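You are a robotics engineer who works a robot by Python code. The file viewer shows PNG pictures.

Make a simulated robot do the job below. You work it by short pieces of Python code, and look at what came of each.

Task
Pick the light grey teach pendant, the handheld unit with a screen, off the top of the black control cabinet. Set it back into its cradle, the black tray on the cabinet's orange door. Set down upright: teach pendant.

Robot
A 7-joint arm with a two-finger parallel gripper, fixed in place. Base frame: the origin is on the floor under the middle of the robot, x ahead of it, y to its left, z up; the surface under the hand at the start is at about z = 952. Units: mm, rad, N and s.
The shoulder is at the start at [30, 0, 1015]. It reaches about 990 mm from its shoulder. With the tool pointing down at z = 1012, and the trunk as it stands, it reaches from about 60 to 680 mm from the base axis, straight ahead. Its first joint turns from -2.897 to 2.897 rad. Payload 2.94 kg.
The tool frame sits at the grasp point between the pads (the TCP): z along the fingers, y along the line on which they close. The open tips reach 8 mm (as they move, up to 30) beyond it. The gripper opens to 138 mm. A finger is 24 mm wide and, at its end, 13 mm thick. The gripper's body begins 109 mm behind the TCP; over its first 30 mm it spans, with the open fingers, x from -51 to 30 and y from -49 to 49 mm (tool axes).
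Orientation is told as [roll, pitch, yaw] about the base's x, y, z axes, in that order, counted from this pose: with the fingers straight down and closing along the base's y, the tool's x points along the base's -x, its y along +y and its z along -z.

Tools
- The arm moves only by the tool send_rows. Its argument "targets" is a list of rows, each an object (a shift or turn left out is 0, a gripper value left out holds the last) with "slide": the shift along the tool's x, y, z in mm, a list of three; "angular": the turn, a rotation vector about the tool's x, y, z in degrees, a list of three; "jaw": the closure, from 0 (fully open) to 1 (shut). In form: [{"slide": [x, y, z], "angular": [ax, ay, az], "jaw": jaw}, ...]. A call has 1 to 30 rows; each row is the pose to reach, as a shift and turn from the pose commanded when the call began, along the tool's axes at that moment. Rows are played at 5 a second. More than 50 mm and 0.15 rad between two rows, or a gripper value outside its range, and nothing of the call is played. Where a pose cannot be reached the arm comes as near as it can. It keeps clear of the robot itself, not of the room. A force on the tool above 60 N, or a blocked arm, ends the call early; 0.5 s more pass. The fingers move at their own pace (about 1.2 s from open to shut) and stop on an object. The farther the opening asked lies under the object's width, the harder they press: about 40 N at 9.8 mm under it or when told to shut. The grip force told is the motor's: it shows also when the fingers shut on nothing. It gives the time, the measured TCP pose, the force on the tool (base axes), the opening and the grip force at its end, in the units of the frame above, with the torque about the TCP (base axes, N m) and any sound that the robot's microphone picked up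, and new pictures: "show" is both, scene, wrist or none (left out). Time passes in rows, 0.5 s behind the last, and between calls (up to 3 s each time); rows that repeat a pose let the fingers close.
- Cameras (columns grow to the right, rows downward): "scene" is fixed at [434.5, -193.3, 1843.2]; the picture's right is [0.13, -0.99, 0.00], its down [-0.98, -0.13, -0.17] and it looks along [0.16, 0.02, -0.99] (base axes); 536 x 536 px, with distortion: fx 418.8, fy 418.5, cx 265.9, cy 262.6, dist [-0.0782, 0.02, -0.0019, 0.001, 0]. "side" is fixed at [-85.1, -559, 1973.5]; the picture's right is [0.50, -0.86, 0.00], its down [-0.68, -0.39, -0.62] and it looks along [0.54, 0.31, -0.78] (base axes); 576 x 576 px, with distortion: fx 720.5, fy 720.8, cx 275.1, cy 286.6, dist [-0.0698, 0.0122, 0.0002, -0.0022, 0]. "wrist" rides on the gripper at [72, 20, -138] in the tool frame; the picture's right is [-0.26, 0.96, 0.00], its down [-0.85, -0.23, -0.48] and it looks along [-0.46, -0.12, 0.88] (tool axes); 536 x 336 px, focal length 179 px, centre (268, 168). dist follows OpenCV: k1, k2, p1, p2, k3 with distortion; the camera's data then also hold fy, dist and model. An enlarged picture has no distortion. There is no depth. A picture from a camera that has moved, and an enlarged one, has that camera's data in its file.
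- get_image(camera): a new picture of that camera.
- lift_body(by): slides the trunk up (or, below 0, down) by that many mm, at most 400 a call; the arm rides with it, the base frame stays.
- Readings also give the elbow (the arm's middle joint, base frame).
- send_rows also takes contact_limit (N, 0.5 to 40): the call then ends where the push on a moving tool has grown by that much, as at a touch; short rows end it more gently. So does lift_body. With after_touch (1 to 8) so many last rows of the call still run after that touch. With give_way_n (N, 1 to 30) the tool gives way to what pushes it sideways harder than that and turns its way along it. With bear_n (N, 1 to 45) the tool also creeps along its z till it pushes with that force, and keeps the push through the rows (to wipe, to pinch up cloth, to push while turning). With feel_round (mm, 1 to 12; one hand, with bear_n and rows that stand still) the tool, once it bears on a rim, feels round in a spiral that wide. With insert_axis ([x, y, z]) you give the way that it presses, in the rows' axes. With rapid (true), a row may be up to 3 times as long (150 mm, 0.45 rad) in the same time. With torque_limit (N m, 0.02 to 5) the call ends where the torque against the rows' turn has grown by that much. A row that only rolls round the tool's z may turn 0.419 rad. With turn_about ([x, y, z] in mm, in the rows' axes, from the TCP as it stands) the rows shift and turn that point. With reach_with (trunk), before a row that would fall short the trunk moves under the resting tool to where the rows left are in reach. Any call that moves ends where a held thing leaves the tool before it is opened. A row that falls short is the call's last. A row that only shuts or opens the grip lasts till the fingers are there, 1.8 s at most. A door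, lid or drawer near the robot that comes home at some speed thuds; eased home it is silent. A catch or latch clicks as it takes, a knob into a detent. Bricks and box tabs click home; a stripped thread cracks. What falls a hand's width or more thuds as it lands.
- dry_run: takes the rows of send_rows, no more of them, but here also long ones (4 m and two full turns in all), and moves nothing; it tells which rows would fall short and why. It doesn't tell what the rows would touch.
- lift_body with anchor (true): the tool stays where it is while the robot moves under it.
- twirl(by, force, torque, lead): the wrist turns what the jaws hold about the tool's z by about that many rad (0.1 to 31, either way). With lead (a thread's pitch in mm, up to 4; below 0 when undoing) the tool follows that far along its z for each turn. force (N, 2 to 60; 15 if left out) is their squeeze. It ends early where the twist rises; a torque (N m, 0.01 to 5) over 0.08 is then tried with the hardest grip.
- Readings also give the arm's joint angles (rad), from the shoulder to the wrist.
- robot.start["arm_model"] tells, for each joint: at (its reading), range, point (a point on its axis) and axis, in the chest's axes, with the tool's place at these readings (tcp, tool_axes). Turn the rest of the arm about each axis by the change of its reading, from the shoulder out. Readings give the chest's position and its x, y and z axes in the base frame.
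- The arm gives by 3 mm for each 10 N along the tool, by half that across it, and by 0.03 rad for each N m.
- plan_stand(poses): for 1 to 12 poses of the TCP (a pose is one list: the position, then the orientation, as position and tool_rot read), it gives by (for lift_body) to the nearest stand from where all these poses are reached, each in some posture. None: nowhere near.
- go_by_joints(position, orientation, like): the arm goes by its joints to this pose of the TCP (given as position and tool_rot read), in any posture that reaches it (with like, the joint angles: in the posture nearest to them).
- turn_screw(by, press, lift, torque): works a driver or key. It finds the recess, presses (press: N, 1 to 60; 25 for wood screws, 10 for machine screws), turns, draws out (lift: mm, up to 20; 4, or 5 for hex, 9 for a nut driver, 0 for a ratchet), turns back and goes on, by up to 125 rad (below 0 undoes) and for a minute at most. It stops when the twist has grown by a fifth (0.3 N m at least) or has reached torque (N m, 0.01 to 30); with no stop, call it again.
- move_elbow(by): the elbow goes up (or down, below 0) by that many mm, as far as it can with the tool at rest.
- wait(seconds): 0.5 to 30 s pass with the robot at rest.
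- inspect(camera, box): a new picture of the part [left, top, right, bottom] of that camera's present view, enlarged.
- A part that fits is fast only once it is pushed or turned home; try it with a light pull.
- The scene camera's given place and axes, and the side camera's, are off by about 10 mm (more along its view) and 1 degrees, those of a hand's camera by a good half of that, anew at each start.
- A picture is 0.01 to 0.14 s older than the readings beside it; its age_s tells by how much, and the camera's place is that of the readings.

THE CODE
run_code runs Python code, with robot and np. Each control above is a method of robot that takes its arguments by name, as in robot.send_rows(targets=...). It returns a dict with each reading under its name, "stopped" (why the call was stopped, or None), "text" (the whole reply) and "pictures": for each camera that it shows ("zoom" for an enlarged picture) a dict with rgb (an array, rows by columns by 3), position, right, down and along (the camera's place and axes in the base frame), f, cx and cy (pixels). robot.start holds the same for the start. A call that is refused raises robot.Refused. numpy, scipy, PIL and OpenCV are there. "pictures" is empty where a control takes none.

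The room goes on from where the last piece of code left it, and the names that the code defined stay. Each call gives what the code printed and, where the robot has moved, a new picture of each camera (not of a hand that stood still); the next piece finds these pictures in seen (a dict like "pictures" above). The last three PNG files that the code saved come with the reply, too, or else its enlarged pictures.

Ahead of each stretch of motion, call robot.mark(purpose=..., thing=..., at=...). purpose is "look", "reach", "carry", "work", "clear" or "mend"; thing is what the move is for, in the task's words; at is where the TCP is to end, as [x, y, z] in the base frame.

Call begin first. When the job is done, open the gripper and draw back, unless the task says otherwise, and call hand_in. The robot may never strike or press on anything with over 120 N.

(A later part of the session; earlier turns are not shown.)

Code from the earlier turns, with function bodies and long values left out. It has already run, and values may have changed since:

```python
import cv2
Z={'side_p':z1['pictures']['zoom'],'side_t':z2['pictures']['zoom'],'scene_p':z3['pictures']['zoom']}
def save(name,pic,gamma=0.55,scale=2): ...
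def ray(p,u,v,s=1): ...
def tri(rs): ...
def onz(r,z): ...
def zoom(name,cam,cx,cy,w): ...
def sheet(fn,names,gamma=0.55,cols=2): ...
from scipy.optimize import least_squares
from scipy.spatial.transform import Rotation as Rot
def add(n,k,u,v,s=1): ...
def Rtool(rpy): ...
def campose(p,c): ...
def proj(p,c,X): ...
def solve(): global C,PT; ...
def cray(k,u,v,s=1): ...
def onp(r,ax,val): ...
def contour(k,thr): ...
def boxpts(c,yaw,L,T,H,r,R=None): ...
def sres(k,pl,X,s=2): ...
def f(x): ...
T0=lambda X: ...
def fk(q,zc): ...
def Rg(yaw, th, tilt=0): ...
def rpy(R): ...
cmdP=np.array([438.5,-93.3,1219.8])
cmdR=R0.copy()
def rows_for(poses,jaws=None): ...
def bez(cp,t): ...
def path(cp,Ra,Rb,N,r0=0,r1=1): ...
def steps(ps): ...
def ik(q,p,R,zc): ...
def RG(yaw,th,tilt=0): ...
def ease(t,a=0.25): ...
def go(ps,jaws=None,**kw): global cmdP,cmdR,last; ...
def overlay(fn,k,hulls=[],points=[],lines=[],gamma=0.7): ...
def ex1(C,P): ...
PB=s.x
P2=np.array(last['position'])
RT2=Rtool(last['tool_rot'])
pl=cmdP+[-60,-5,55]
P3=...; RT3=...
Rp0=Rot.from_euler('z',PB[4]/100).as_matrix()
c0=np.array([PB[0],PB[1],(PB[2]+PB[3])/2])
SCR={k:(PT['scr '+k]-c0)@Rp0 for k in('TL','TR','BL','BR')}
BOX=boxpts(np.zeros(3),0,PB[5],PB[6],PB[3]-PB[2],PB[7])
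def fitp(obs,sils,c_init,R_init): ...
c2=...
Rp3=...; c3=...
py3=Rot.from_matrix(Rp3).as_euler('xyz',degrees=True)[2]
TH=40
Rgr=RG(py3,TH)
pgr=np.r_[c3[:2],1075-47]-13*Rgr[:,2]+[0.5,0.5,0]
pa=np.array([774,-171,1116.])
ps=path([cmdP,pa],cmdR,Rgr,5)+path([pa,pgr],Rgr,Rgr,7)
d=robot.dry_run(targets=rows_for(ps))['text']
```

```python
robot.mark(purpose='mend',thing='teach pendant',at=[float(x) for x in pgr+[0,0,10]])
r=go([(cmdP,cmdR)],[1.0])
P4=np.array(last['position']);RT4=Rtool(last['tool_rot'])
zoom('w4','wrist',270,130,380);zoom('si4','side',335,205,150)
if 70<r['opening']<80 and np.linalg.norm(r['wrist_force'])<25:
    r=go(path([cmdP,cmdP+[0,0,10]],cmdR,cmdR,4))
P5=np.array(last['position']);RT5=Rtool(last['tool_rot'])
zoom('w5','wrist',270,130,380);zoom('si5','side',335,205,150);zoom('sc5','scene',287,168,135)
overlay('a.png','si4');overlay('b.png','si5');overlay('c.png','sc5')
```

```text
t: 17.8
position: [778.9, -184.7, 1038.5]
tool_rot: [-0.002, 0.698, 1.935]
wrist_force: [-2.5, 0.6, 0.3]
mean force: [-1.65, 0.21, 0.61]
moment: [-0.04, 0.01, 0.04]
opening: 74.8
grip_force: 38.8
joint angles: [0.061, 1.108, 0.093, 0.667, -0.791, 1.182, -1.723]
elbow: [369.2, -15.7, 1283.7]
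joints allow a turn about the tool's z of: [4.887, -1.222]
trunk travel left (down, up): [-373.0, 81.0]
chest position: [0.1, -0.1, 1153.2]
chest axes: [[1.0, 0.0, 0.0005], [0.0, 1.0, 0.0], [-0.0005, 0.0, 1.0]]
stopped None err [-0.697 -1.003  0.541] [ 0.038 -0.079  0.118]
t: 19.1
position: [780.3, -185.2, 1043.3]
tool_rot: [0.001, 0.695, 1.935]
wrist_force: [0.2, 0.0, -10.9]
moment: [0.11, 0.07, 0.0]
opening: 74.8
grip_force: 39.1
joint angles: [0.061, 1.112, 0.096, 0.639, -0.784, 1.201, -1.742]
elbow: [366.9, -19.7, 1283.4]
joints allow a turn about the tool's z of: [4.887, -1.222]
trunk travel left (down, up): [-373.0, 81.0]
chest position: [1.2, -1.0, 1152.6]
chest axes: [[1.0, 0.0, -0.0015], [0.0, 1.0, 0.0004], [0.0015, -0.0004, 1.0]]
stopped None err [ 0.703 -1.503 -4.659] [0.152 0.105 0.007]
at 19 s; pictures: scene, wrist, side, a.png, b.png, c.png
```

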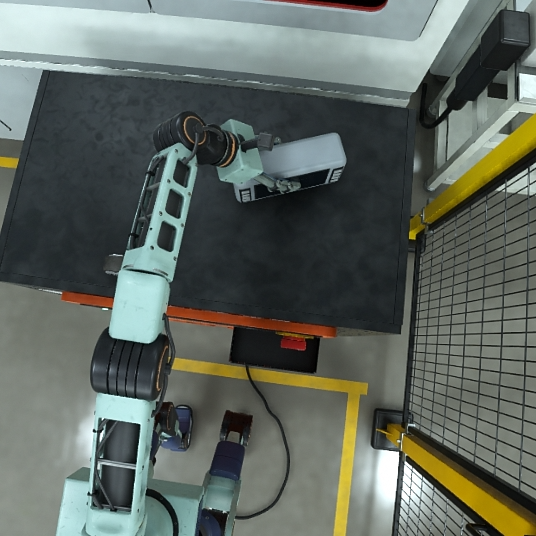

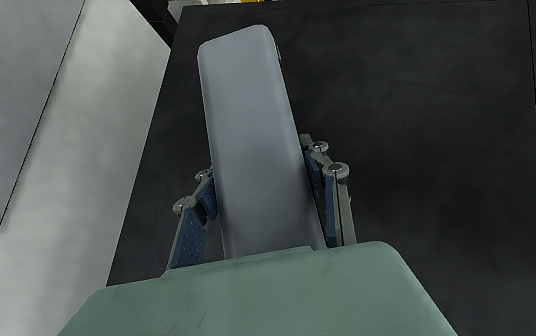

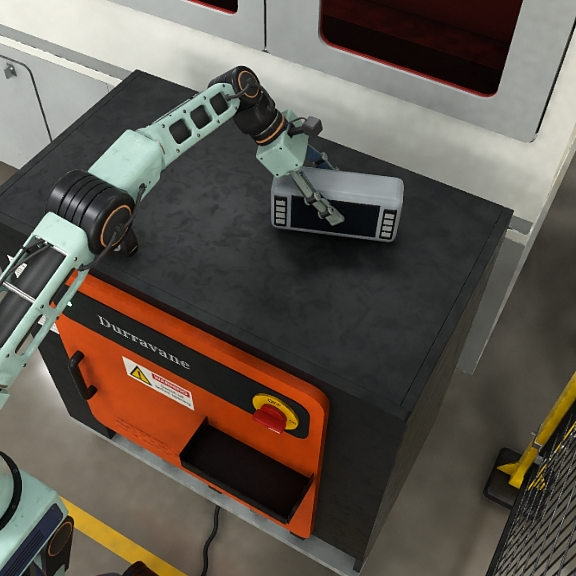

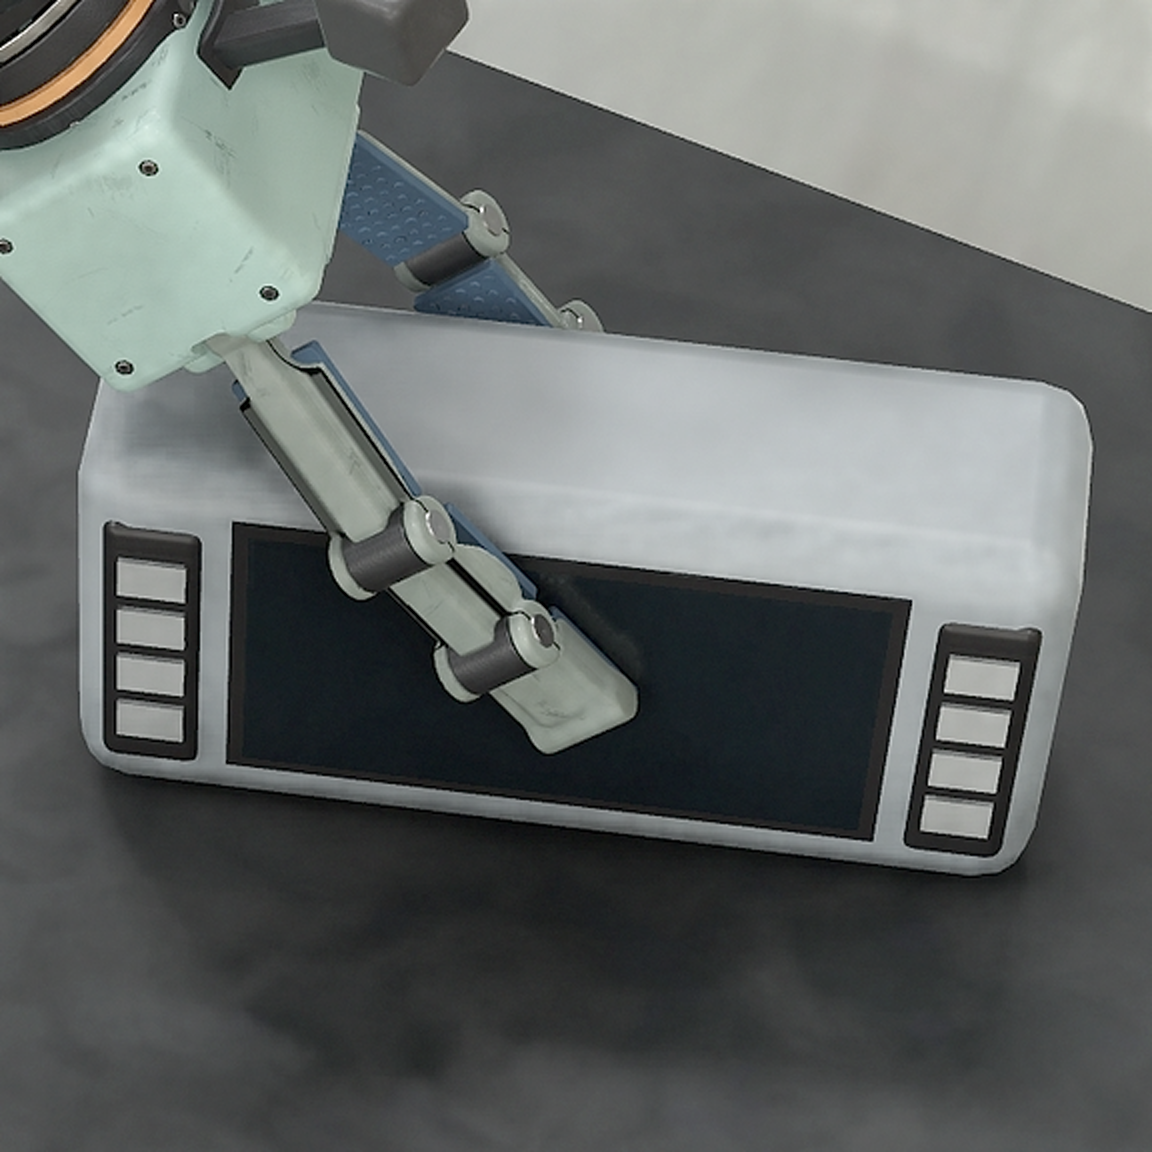

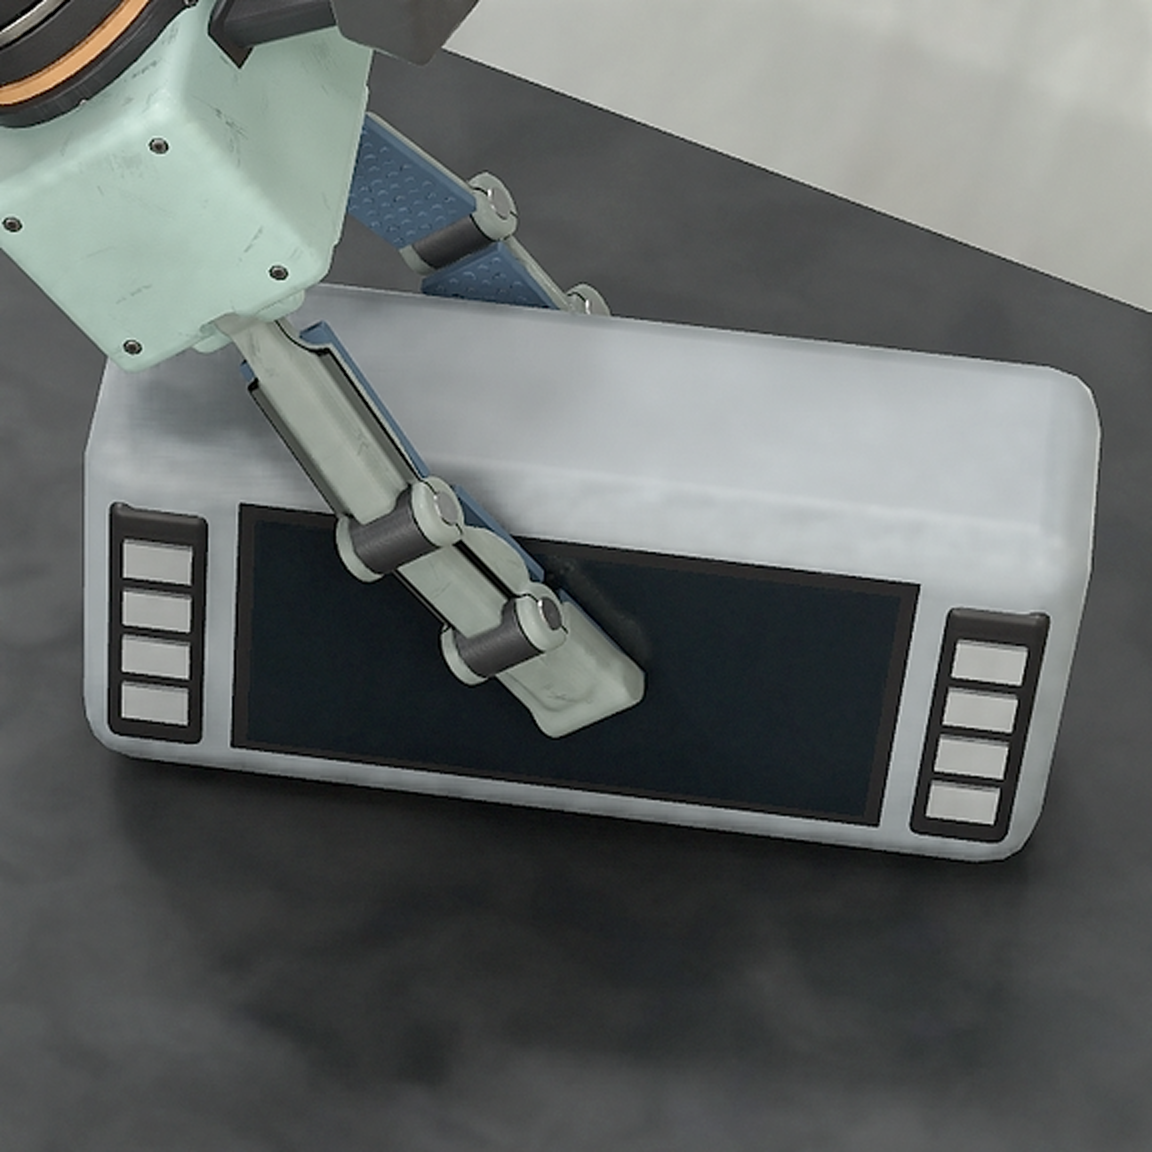

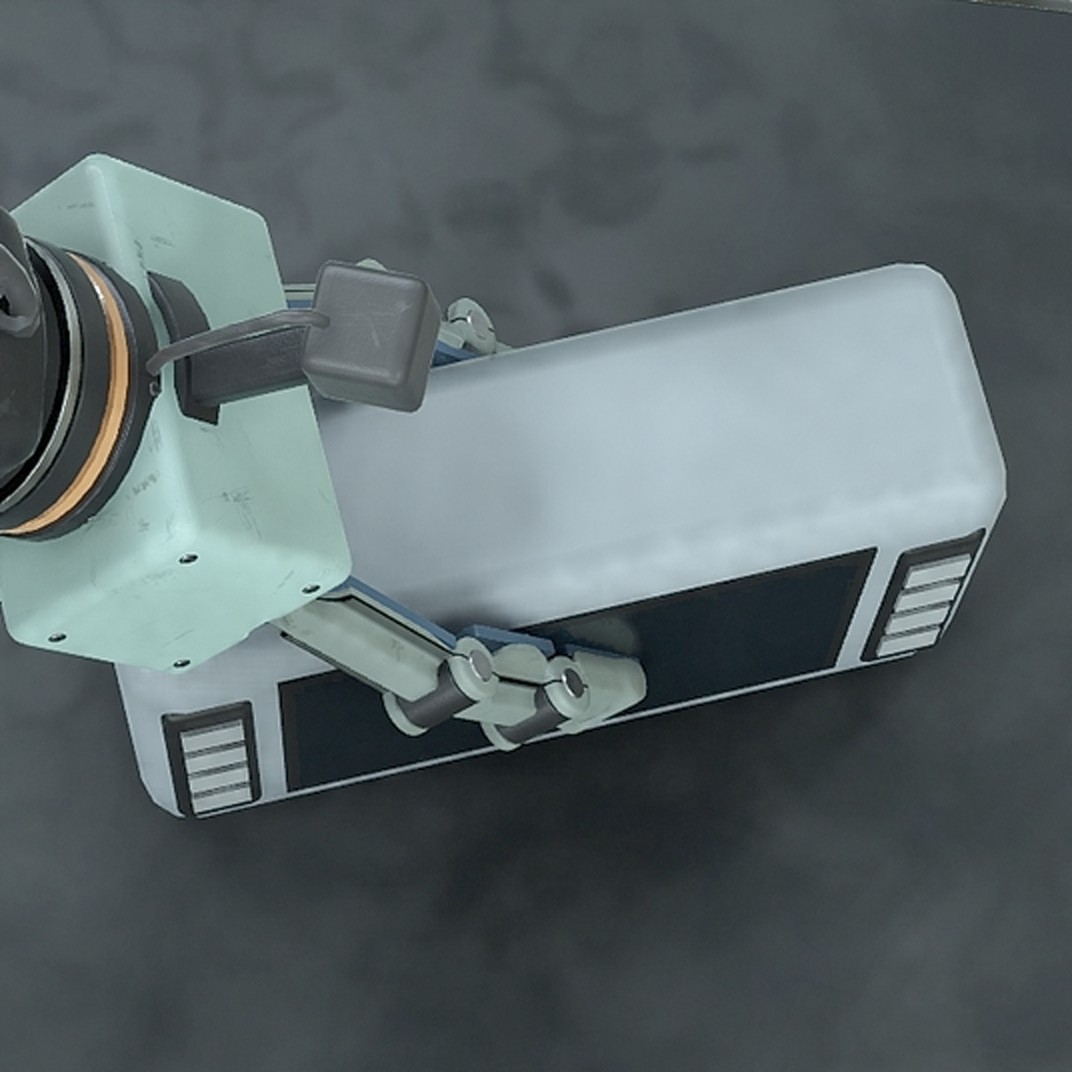

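```python
def edge(k):
    g=cv2.cvtColor(Z[k]['rgb'],cv2.COLOR_RGB2GRAY).astype(float);out=[]
    for c in(200,215,230):
        col=g[14:80,c-1:c+2].mean(1);d=np.diff(col);i=d.argmax();w=np.clip(d[i-2:i+3],0,None)
        out.append(round(14+i+(w*np.arange(-2,3)).sum()/w.sum(),2))
    return out
r=robot.wait(seconds=1.0);print(r['text'])
zoom('w6','wrist',270,130,380);zoom('si6','side',335,205,150)
for k in('w4','w5','w6'):print(k,edge(k))
def shift(a,b,box):
    l,t,r_,b_=box
    A=cv2.cvtColor(Z[a]['rgb'],cv2.COLOR_RGB2GRAY).astype(np.float32);B=cv2.cvtColor(Z[b]['rgb'],cv2.COLOR_RGB2GRAY).astype(np.float32)
    p0=np.array([[[(l+r_)/2,(t+b_)/2]]],np.float32)
    p1,_,_=cv2.calcOpticalFlowPyrLK(A.astype(np.uint8),B.astype(np.uint8),p0,None,winSize=(r_-l,b_-t),maxLevel=2)
    return (p1-p0)[0,0]
for a,b in(('si4','si5'),('si5','si6')):
    print(a,b,'keysL',shift(a,b,(50,250,110,380)),'keysR',shift(a,b,(450,305,520,425)),'finger',shift(a,b,(170,245,230,295)))
overlay('a.png','w4');overlay('b.png','w6')
```

```text
t: 20.1
position: [780.4, -185.0, 1043.4]
tool_rot: [0.001, 0.695, 1.935]
wrist_force: [0.4, 1.1, -11.2]
mean force: [-0.01, -0.46, -10.66]
moment: [0.06, 0.07, -0.06]
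opening: 74.8
grip_force: 39.3
joint angles: [0.061, 1.11, 0.096, 0.639, -0.784, 1.199, -1.742]
elbow: [366.9, -19.7, 1283.4]
trunk travel left (down, up): [-373.0, 81.0]
chest position: [1.1, -1.0, 1152.6]
chest axes: [[1.0, 0.0, -0.0014], [0.0, 1.0, 0.0003], [0.0014, -0.0003, 1.0]]
w4 [np.float64(35.9), np.float64(30.71), np.float64(25.55)]
w5 [np.float64(35.9), np.float64(30.73), np.float64(25.54)]
w6 [np.float64(35.91), np.float64(30.75), np.float64(25.56)]
si4 si5 keysL [ 2.779 -8.867] keysR [ 3.555 -7.391] finger [ 3.911 -9.149]
si5 si6 keysL [ 0.807 -2.388] keysR [ 0.994 -2.926] finger [ 0.69  -2.616]
at 20 s; pictures: scene, wrist, side, a.png, b.png
```

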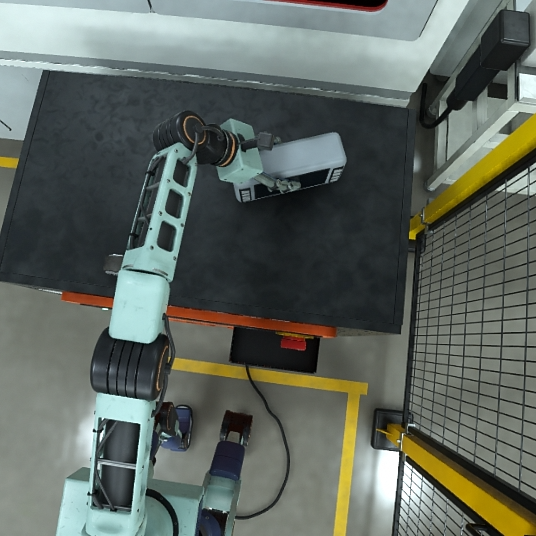

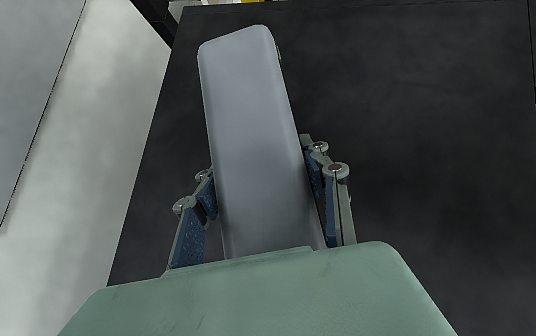

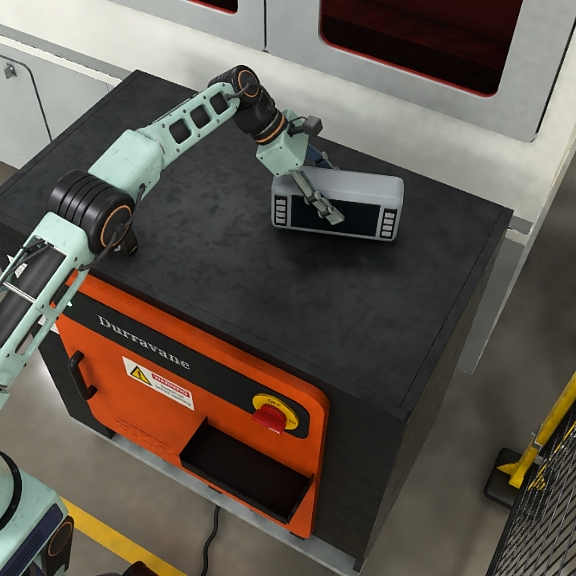

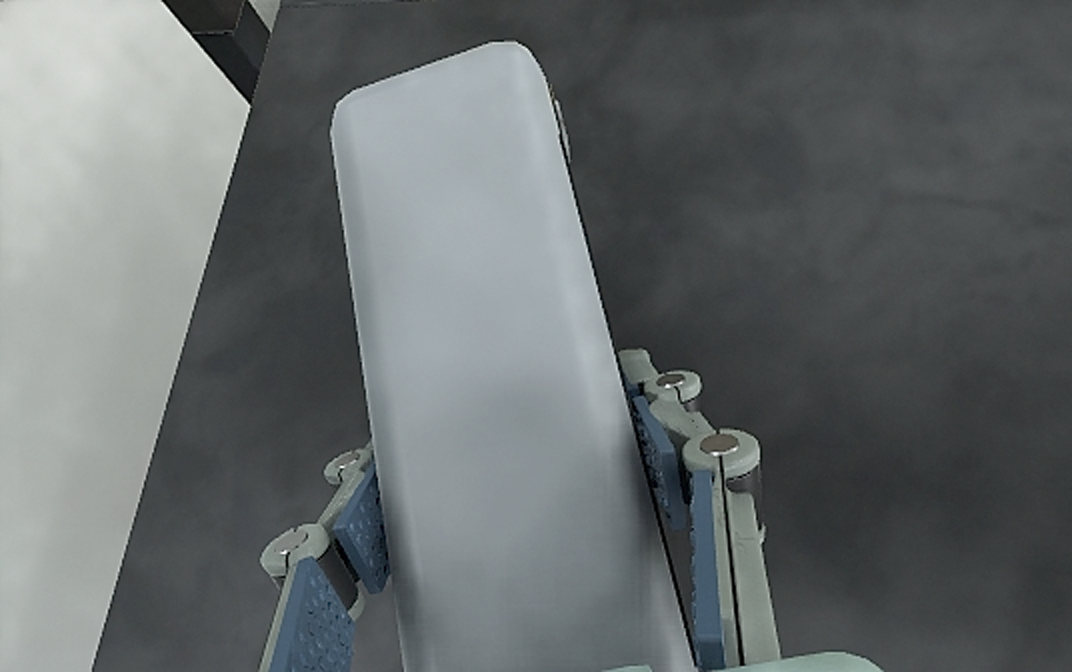

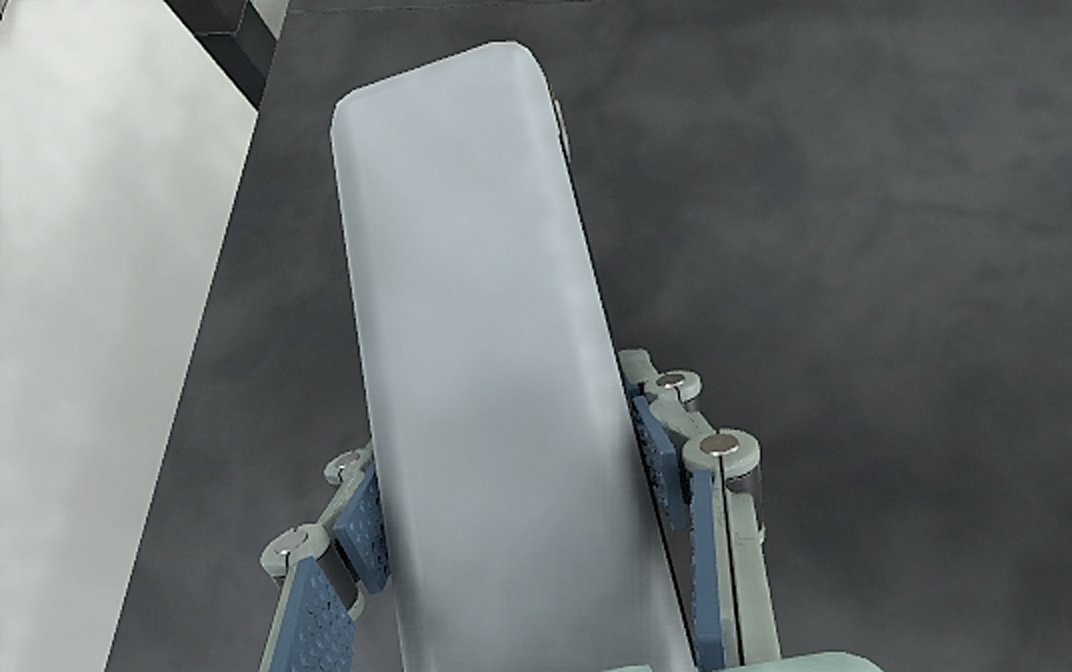

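```python
c4,Rp4=fitp([('si4','TL',(232,522)),('si4','TR',(912,601)),('si4','BR',(873,841)),('si4','BL',(226,763))],
 {'w4':[(346,250),(361,370),(395,620),(430,62),(585,225),(605,310),(680,620),(338,103),(527,47)]},c3,Rp3)
cT=RT4.T@(c4-P4);RpT=RT4.T@Rp4;print(cT)
def tool_for(c,tilt=0,yaw=0,roll=0):
    Rp=Rot.from_euler('xyz',[roll,-tilt,yaw],degrees=True).as_matrix();R=Rp@RpT.T
    return np.array(c,float)-R@cT,R
pA,RA=tool_for([545,-218,1054])
psA=path([cmdP,cmdP+[-25,0,24],pA+[120,8,0],pA],cmdR,RA,14,0.05,1)
print(steps(psA))
d=robot.dry_run(targets=rows_for(psA))['text'];print(d)
if d.startswith('every'):
    robot.mark(purpose='carry',thing='teach pendant',at=[float(x) for x in tool_for([385,-220,682],10)[0]])
    r=go(psA)
    zoom('w7','wrist',270,130,380);print(edge('w7'))
```

```text
res [ 0.3 -0.2 -0.7  0.4 -0.5  0.5  0.4 -0.   0.  -0.4 -0.   0.2 -1.  -0.5  0.6  0.8  0.3]
centre [ 782.8 -191.9 1019. ] xyz deg [-0.17  0.   20.62]
[-6.336 -1.059 20.167]
(np.float64(22.991408059598594), 0.035875959022213584)
every row is in reach
t: 23.3
position: [544.2, -210.8, 1073.9]
tool_rot: [0.005, 0.691, 1.579]
wrist_force: [-1.3, 0.4, -10.4]
moment: [0.09, 0.02, -0.02]
opening: 74.8
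grip_force: 39.6
joint angles: [0.044, 0.51, -0.035, 1.656, -0.789, 1.072, -1.225]
elbow: [236.6, -10.7, 1451.3]
joints allow a turn about the tool's z of: [5.585, -1.92]
trunk travel left (down, up): [-373.0, 81.0]
chest position: [0.7, -0.9, 1152.6]
chest axes: [[1.0, 0.0, -0.0009], [0.0, 1.0, 0.0003], [0.0009, -0.0003, 1.0]]
stopped None err [ 0.335 -0.844  0.356] [ 0.232  0.312 -0.033]
Traceback (most recent call last):
  File "code24", line 14, in <module>
    zoom('w7','wrist',270,130,380);print(edge('w7'))
                                         ~~~~^^^^^^
  File "code23", line 5, in edge
    out.append(round(14+i+(w*np.arange(-2,3)).sum()/w.sum(),2))
                           ~^~~~~~~~~~~~~~~~
ValueError: operands could not be broadcast together with shapes (0,) (5,)
at 23 s; pictures: scene, wrist, side, 091_zoom.png
```

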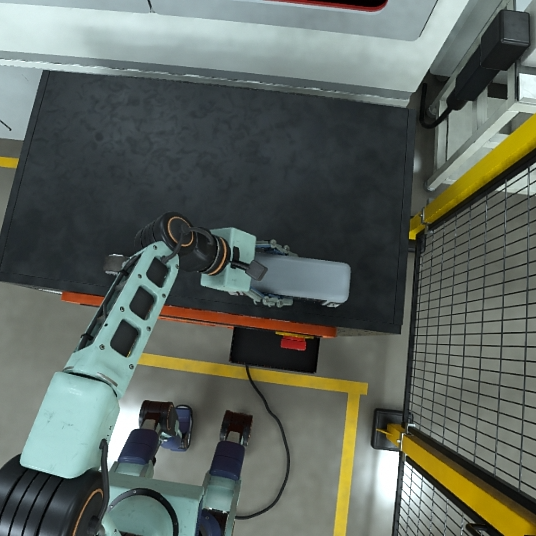

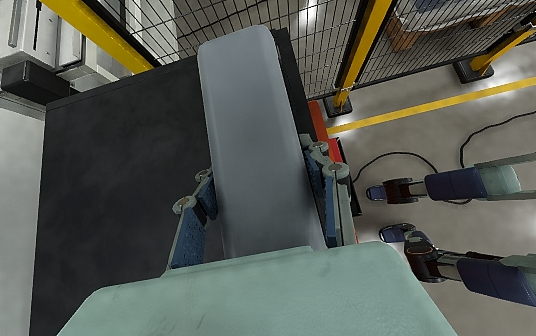

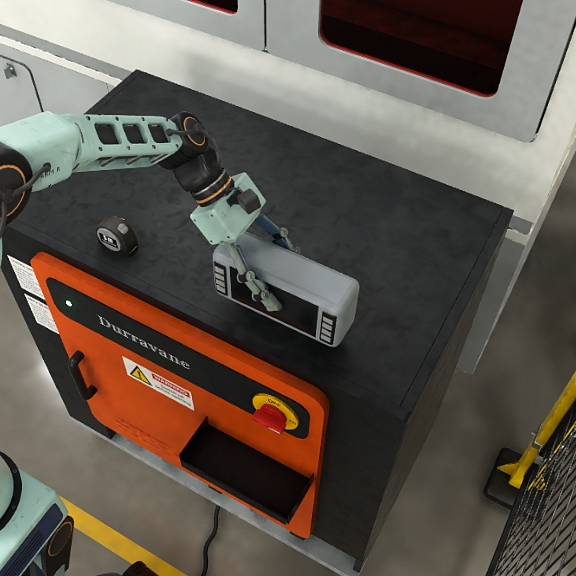

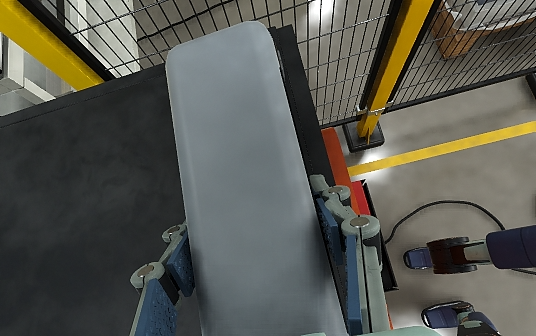

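```python
P7=np.array(last['position']);RT7=Rtool(last['tool_rot'])
def pend(p,R): return (BOX@RpT.T+cT)@R.T+p
overlay('a.png','w7',[pend(P7,RT7)])
def grid(lo,hi,st=6):
    g=np.stack(np.meshgrid(*[np.linspace(a,b,max(2,int((b-a)/st)+1)) for a,b in zip(lo,hi)]),-1).reshape(-1,3)
    return g[((np.abs(g-lo)<1e-6)|(np.abs(g-hi)<1e-6)).any(1)]
hs=np.array([37.7,117.5,55]);g=grid(-hs,hs,5);k_=np.clip(g,-(hs-14),hs-14);PS=k_+14*(g-k_)/np.linalg.norm(g-k_,axis=1)[:,None]
HAND={'pend':PS@RpT.T+cT,'fing':np.r_[grid([-13,-61,-110],[13,-38,-1],4),grid([-12,-51,-1],[12,-38,28],4),grid([-13,38,-110],[13,61,-1],4),grid([-12,38,-1],[12,51,28],4)],'body':np.r_[grid([-51,-50,-200],[32,50,-109]),grid([30,0,-165],[95,42,-120]),grid([-55,-55,-330],[55,55,-200])]}
OB={'cab':([469,-480,0],[1000,440,963]),'door':([445,-355,300],[469,235,942]),'knob':([410,-292,812],[448,-228,866]),'disc':([439,-300,795],[448,-220,882]),
'wallL':([349,-98.9,612],[448,-96,659]),'wallR':([349,-344,612],[448,-341.1,659]),'lip':([346,-340,612],[349,-100,646])}
def clear(ps,parts=HAND):
    out={}
    for hn,X in parts.items():
        for on,(lo,hi) in OB.items():
            out[hn,on]=round(float(min(np.linalg.norm((Y:=X@R.T+p)-np.clip(Y,lo,hi),axis=1).min() for p,R in ps)),1)
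    return {k:v for k,v in out.items() if v<60}
cps=[[545,-218,1054],[370,-219,1062],[325,-220,1060],[325,-220,960],[335,-220,830],[325,-220,755],[384,-220,728]]
cs=path(cps,np.eye(3),np.eye(3),26)
psB=[tool_for(c,10*ease(np.clip((1000-c[2])/(1000-735),0,1))) for c,_ in cs]
print(steps(psB),clear(psB))
q=np.array(last['joint angles'])
for i,(p,R) in enumerate(psB):
    q,e=ik(q,p,R,1153)
    if i%3==1:
        P=fk(q,1153)[2];print(i,cs[i][0].round(),q.round(2),'elb',P[3].round(),'j5',P[4].round(),'wr',P[5].round())
print(robot.dry_run(targets=rows_for(psB))['text'])
```

```text
(np.float64(26.062097995636357), 0.022817789526937728) {('pend', 'cab'): 36.1, ('pend', 'door'): 16.6, ('pend', 'knob'): 24.9, ('pend', 'disc'): 30.9, ('pend', 'wallL'): 16.3, ('pend', 'wallR'): 16.3, ('pend', 'lip'): 28.0, ('fing', 'cab'): 28.2, ('fing', 'door'): 4.2, ('fing', 'knob'): 13.0, ('fing', 'disc'): 18.0, ('body', 'cab'): 49.8, ('body', 'door'): 25.8}
1 [ 537. -218. 1054.] [ 0.04  0.49 -0.04  1.69 -0.8   1.06 -1.21] elb [ 229.  -10. 1455.] j5 [ 340.  -19. 1419.] wr [ 535.  -36. 1283.]
4 [ 495. -218. 1056.] [ 0.04  0.39 -0.05  1.85 -0.82  1.02 -1.17] elb [ 197.   -8. 1473.] j5 [ 306.  -18. 1431.] wr [ 493.  -36. 1284.]
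7 [ 422. -219. 1052.] [ 0.03  0.22 -0.07  2.1  -0.88  0.95 -1.09] elb [ 143.   -6. 1496.] j5 [ 247.  -17. 1444.] wr [ 419.  -37. 1281.]
10 [ 357. -220. 1014.] [ 0.03  0.16 -0.09  2.34 -1.    0.83 -0.92] elb [ 121.   -6. 1503.] j5 [ 214.  -18. 1433.] wr [ 355.  -37. 1242.]
13 [ 336. -220.  939.] [ 0.    0.32 -0.13  2.46 -1.28  0.68 -0.53] elb [ 177.   -5. 1483.] j5 [ 247.  -18. 1390.] wr [ 328.  -38. 1168.]
16 [ 334. -220.  861.] [-0.04  0.59 -0.18  2.5  -1.74  0.59  0.07] elb [ 258.    2. 1434.] j5 [ 298.  -13. 1325.] wr [ 311.  -38. 1089.]
19 [ 344. -220.  785.] [ 0.02  0.87 -0.12  2.43 -2.07  0.69  0.51] elb [ 327.   -9. 1360.] j5 [ 343.  -20. 1244.] wr [ 306.  -38. 1010.]
22 [ 369. -220.  738.] [ 0.03  1.02 -0.09  2.29 -2.08  0.71  0.56] elb [ 355.  -12. 1312.] j5 [ 369.  -22. 1196.] wr [327. -38. 962.]
25 [ 384. -220.  728.] [ 0.02  1.05 -0.1   2.23 -2.05  0.69  0.52] elb [ 359.   -9. 1303.] j5 [ 377.  -20. 1187.] wr [342. -38. 953.]
every row is in reach
at 23 s; pictures: scene, wrist, side, a.png
```

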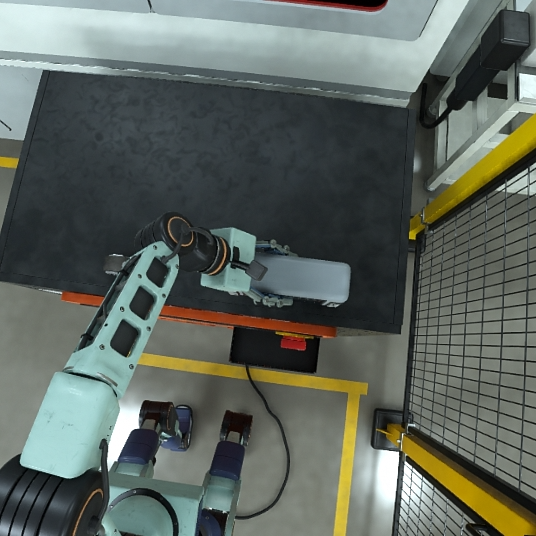

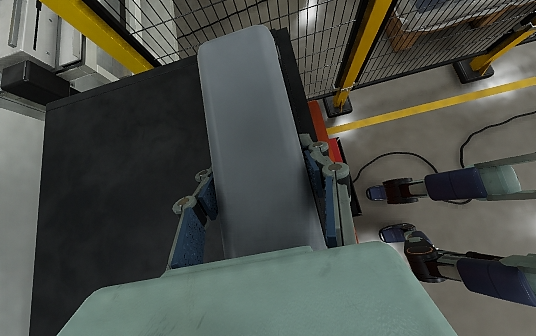

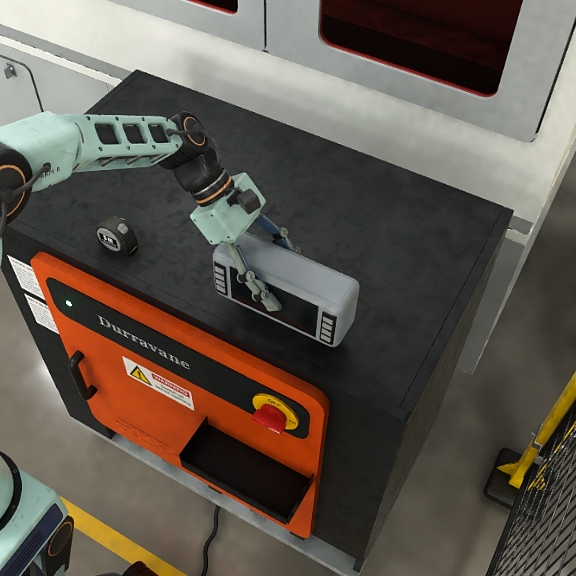

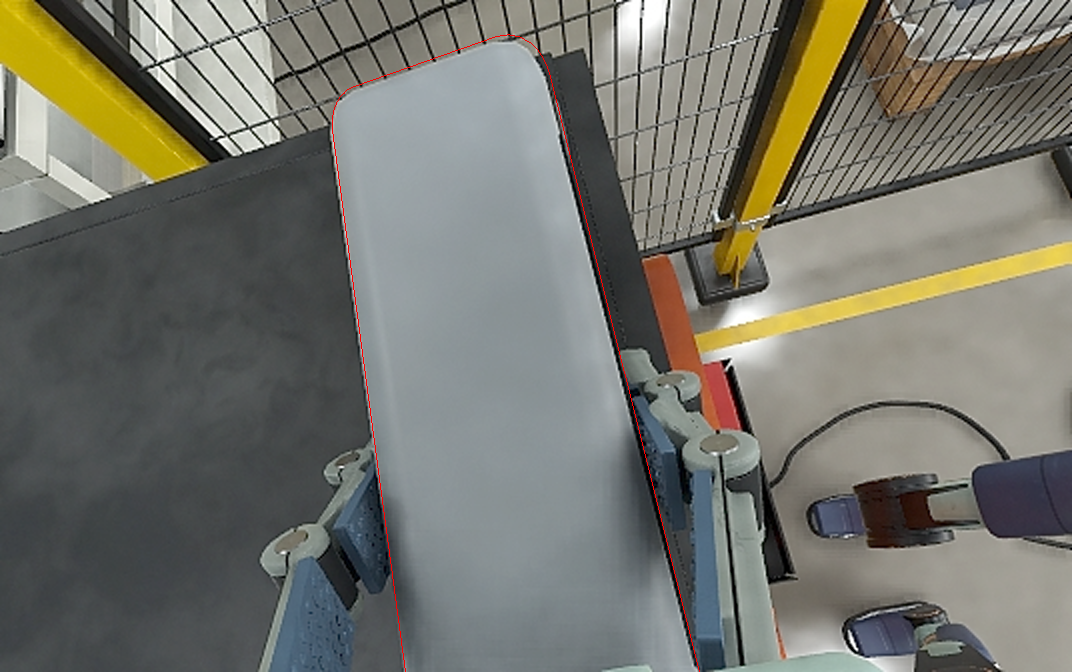

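```python
cps[-1]=[380,-220,732]
cs=path(cps,np.eye(3),np.eye(3),27)
psB=[tool_for(c,10*ease(np.clip((1000-c[2])/(1000-738),0,1))) for c,_ in cs]
robot.mark(purpose='carry',thing='teach pendant',at=[float(x) for x in tool_for([385,-220,682],10)[0]])
r=go(psB)
```

```text
t: 28.9
position: [374.2, -212.6, 751.2]
tool_rot: [-0.221, 0.683, 1.434]
wrist_force: [-1.0, 0.8, -11.1]
moment: [0.11, 0.04, -0.01]
opening: 74.8
grip_force: 39.2
joint angles: [0.061, 1.035, -0.058, 2.251, -2.046, 0.723, 0.496]
elbow: [353.4, -23.5, 1309.0]
joints allow a turn about the tool's z of: [3.665, -4.712]
trunk travel left (down, up): [-373.0, 81.0]
chest position: [1.8, -0.6, 1153.1]
chest axes: [[1.0, 0.0, -0.0006], [0.0, 1.0, 0.0004], [0.0006, -0.0004, 1.0]]
stopped None err [-1.288 -0.644  0.15 ] [ 0.054  0.301 -0.083]
at 29 s; pictures: scene, wrist, side
```

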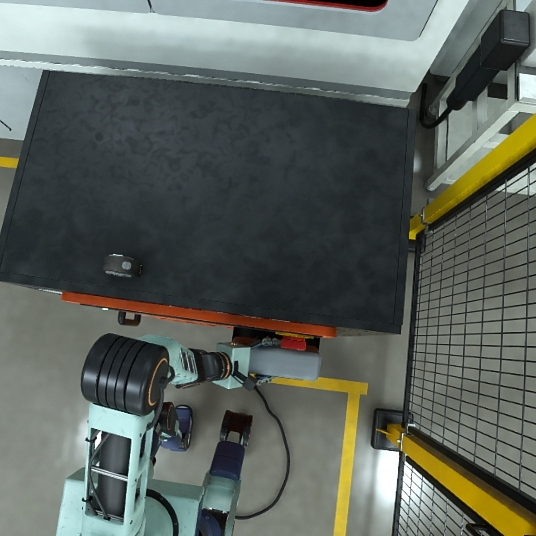

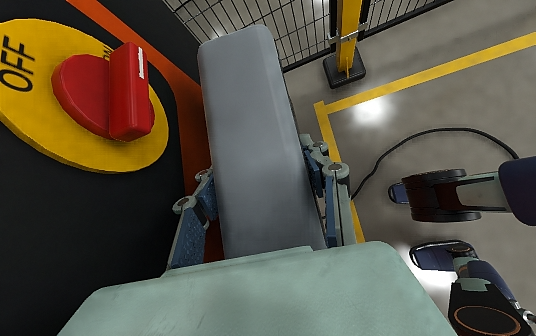

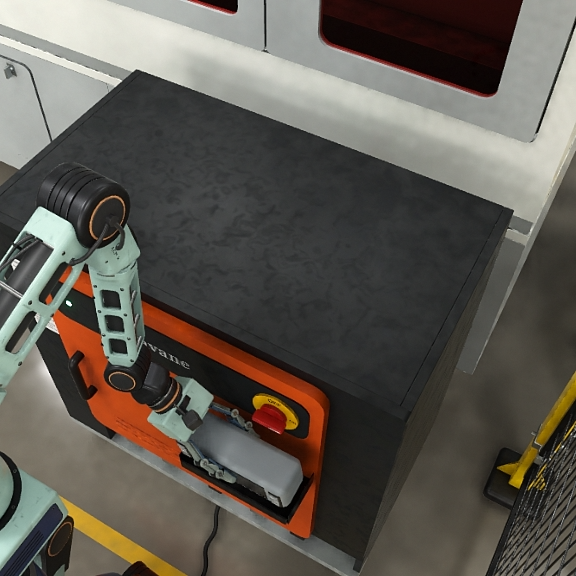

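```python
P8=np.array(last['position']);RT8=Rtool(last['tool_rot'])
zoom('sc8','scene',280,352,100);zoom('si8','side',246,460,140);zoom('w8','wrist',230,150,260)
TR=[[[448.4,-341.1,658.7],[350,-341.1,658.7]],[[448.4,-98.9,658.7],[350,-98.9,658.7]],[[349,-101,646],[349,-339,646]]]
overlay('a.png','sc8',[pend(P8,RT8)],lines=TR,gamma=0.55);overlay('b.png','si8',[pend(P8,RT8)],lines=TR,gamma=0.55);overlay('c.png','si8',gamma=0.5)
print(P8+RT8@cT,Rot.from_matrix(RT8@RpT).as_euler('xyz',degrees=True))
```

```text
[ 378.6   -220.632  732.119] [ 0.055 -9.699 -0.092]
at 29 s; pictures: a.png, b.png, c.png
```

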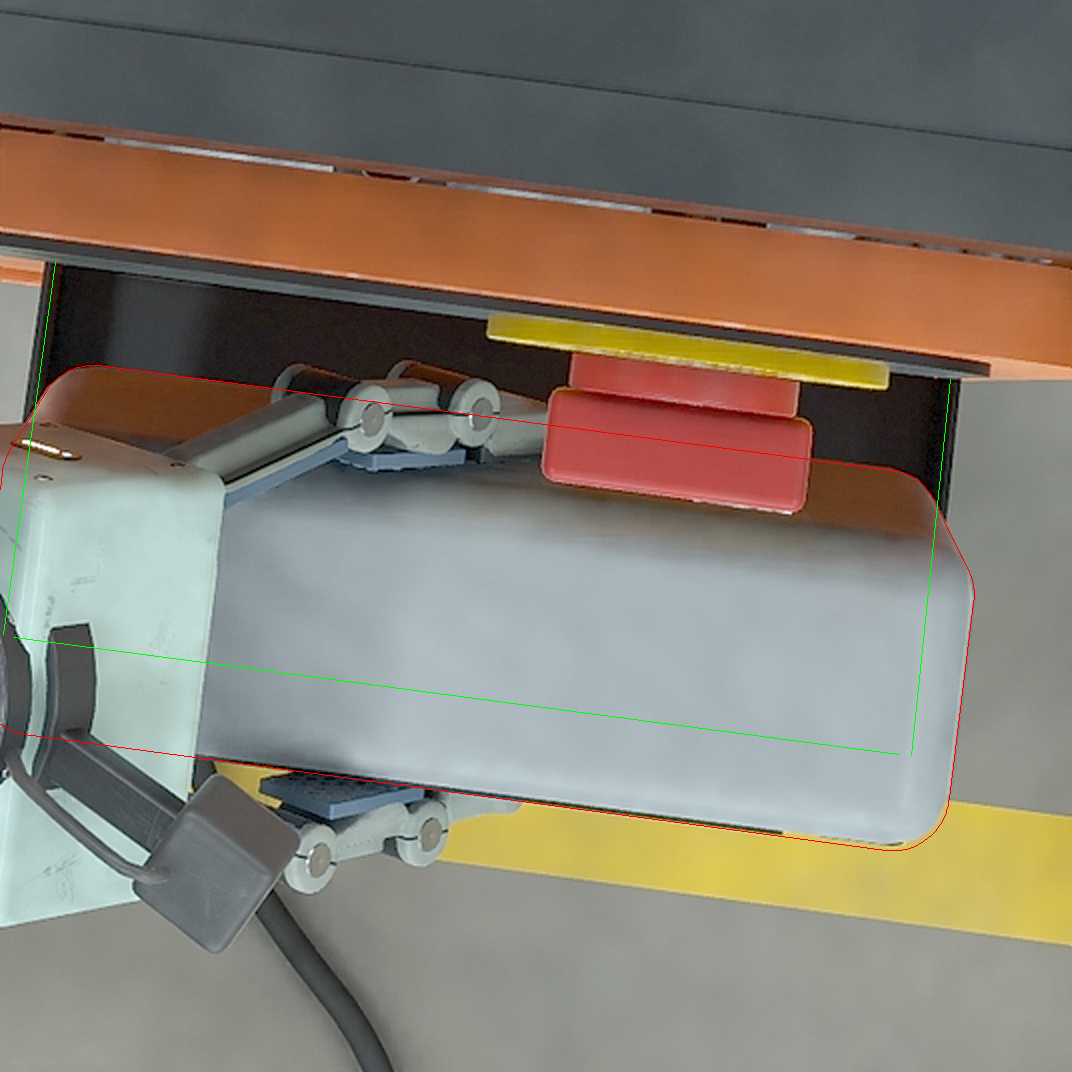

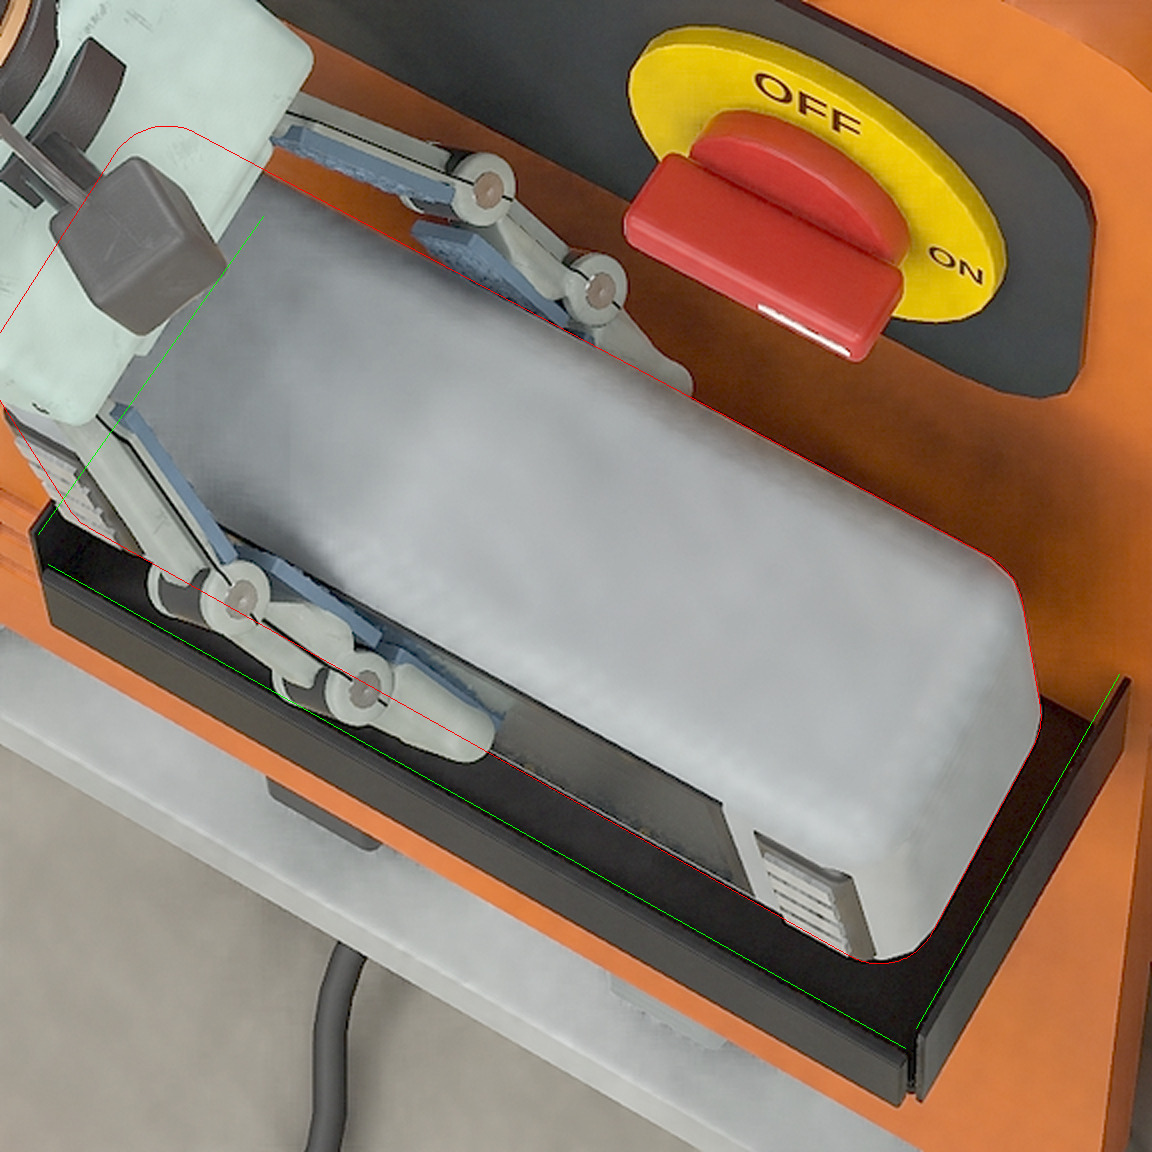

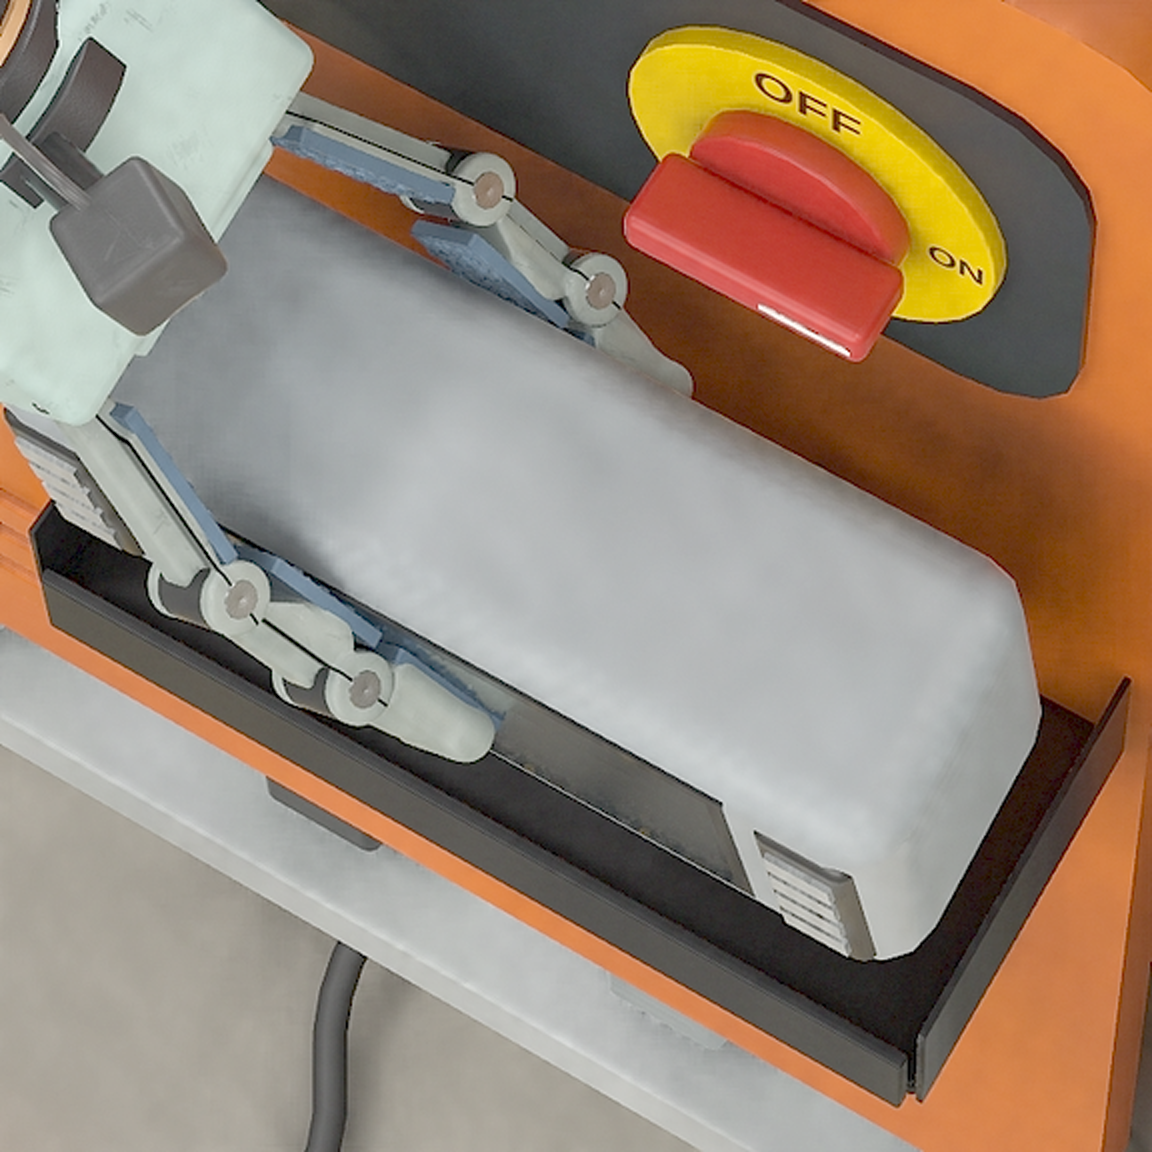

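```python
b=cmdP.copy()
dz=[2,6,11,16,21,26,31,36,40,43.5,46,47.5,49,50,51,52,53,54,55,56,57]
ps=[(b+np.array([6.0,0.3,0])*min(1,z/21)+[0,0,-z],cmdR) for z in dz]
robot.mark(purpose='carry',thing='teach pendant',at=[float(x) for x in b+[6,0.3,-50]])
r=go(ps,contact_limit=7)
P9=np.array(last['position']);RT9=Rtool(last['tool_rot'])
print(P9+RT9@cT,Rot.from_matrix(RT9@RpT).as_euler('xyz',degrees=True),pend(P9,RT9)[:,2].min())
zoom('sc9','scene',280,352,100);zoom('si9','side',246,460,140)
overlay('a.png','sc9',gamma=0.55);overlay('b.png','si9',gamma=0.55)
```

```text
t: 32.1
position: [382.2, -210.9, 704.5]
tool_rot: [-0.221, 0.684, 1.434]
wrist_force: [0.0, 1.4, -9.0]
moment: [-0.11, 0.1, -0.03]
opening: 74.8
grip_force: 39.0
joint angles: [0.065, 1.175, -0.045, 2.147, -2.063, 0.745, 0.534]
elbow: [373.5, -26.2, 1261.4]
joints allow a turn about the tool's z of: [3.665, -4.712]
trunk travel left (down, up): [-373.0, 80.0]
chest position: [1.8, -0.6, 1153.0]
chest axes: [[1.0, 0.0, -0.0006], [0.0, 1.0, 0.0004], [0.0006, -0.0004, 1.0]]
stopped in row 14: the force on the tool changed by as much as was asked; the commanded pose now lies on the row's line, as far along as the tool got
stopped stopped in row 14: the force on the tool changed by as much as was asked; the commanded pose now lies on the row's line, as far along as the tool got err [ 0.712  0.756 10.45 ] [-0.003  0.308 -0.083]
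[ 386.598 -218.951  685.426] [-0.003 -9.692 -0.082] 627.1829415053294
at 32 s; pictures: scene, wrist, side, a.png, b.png
```

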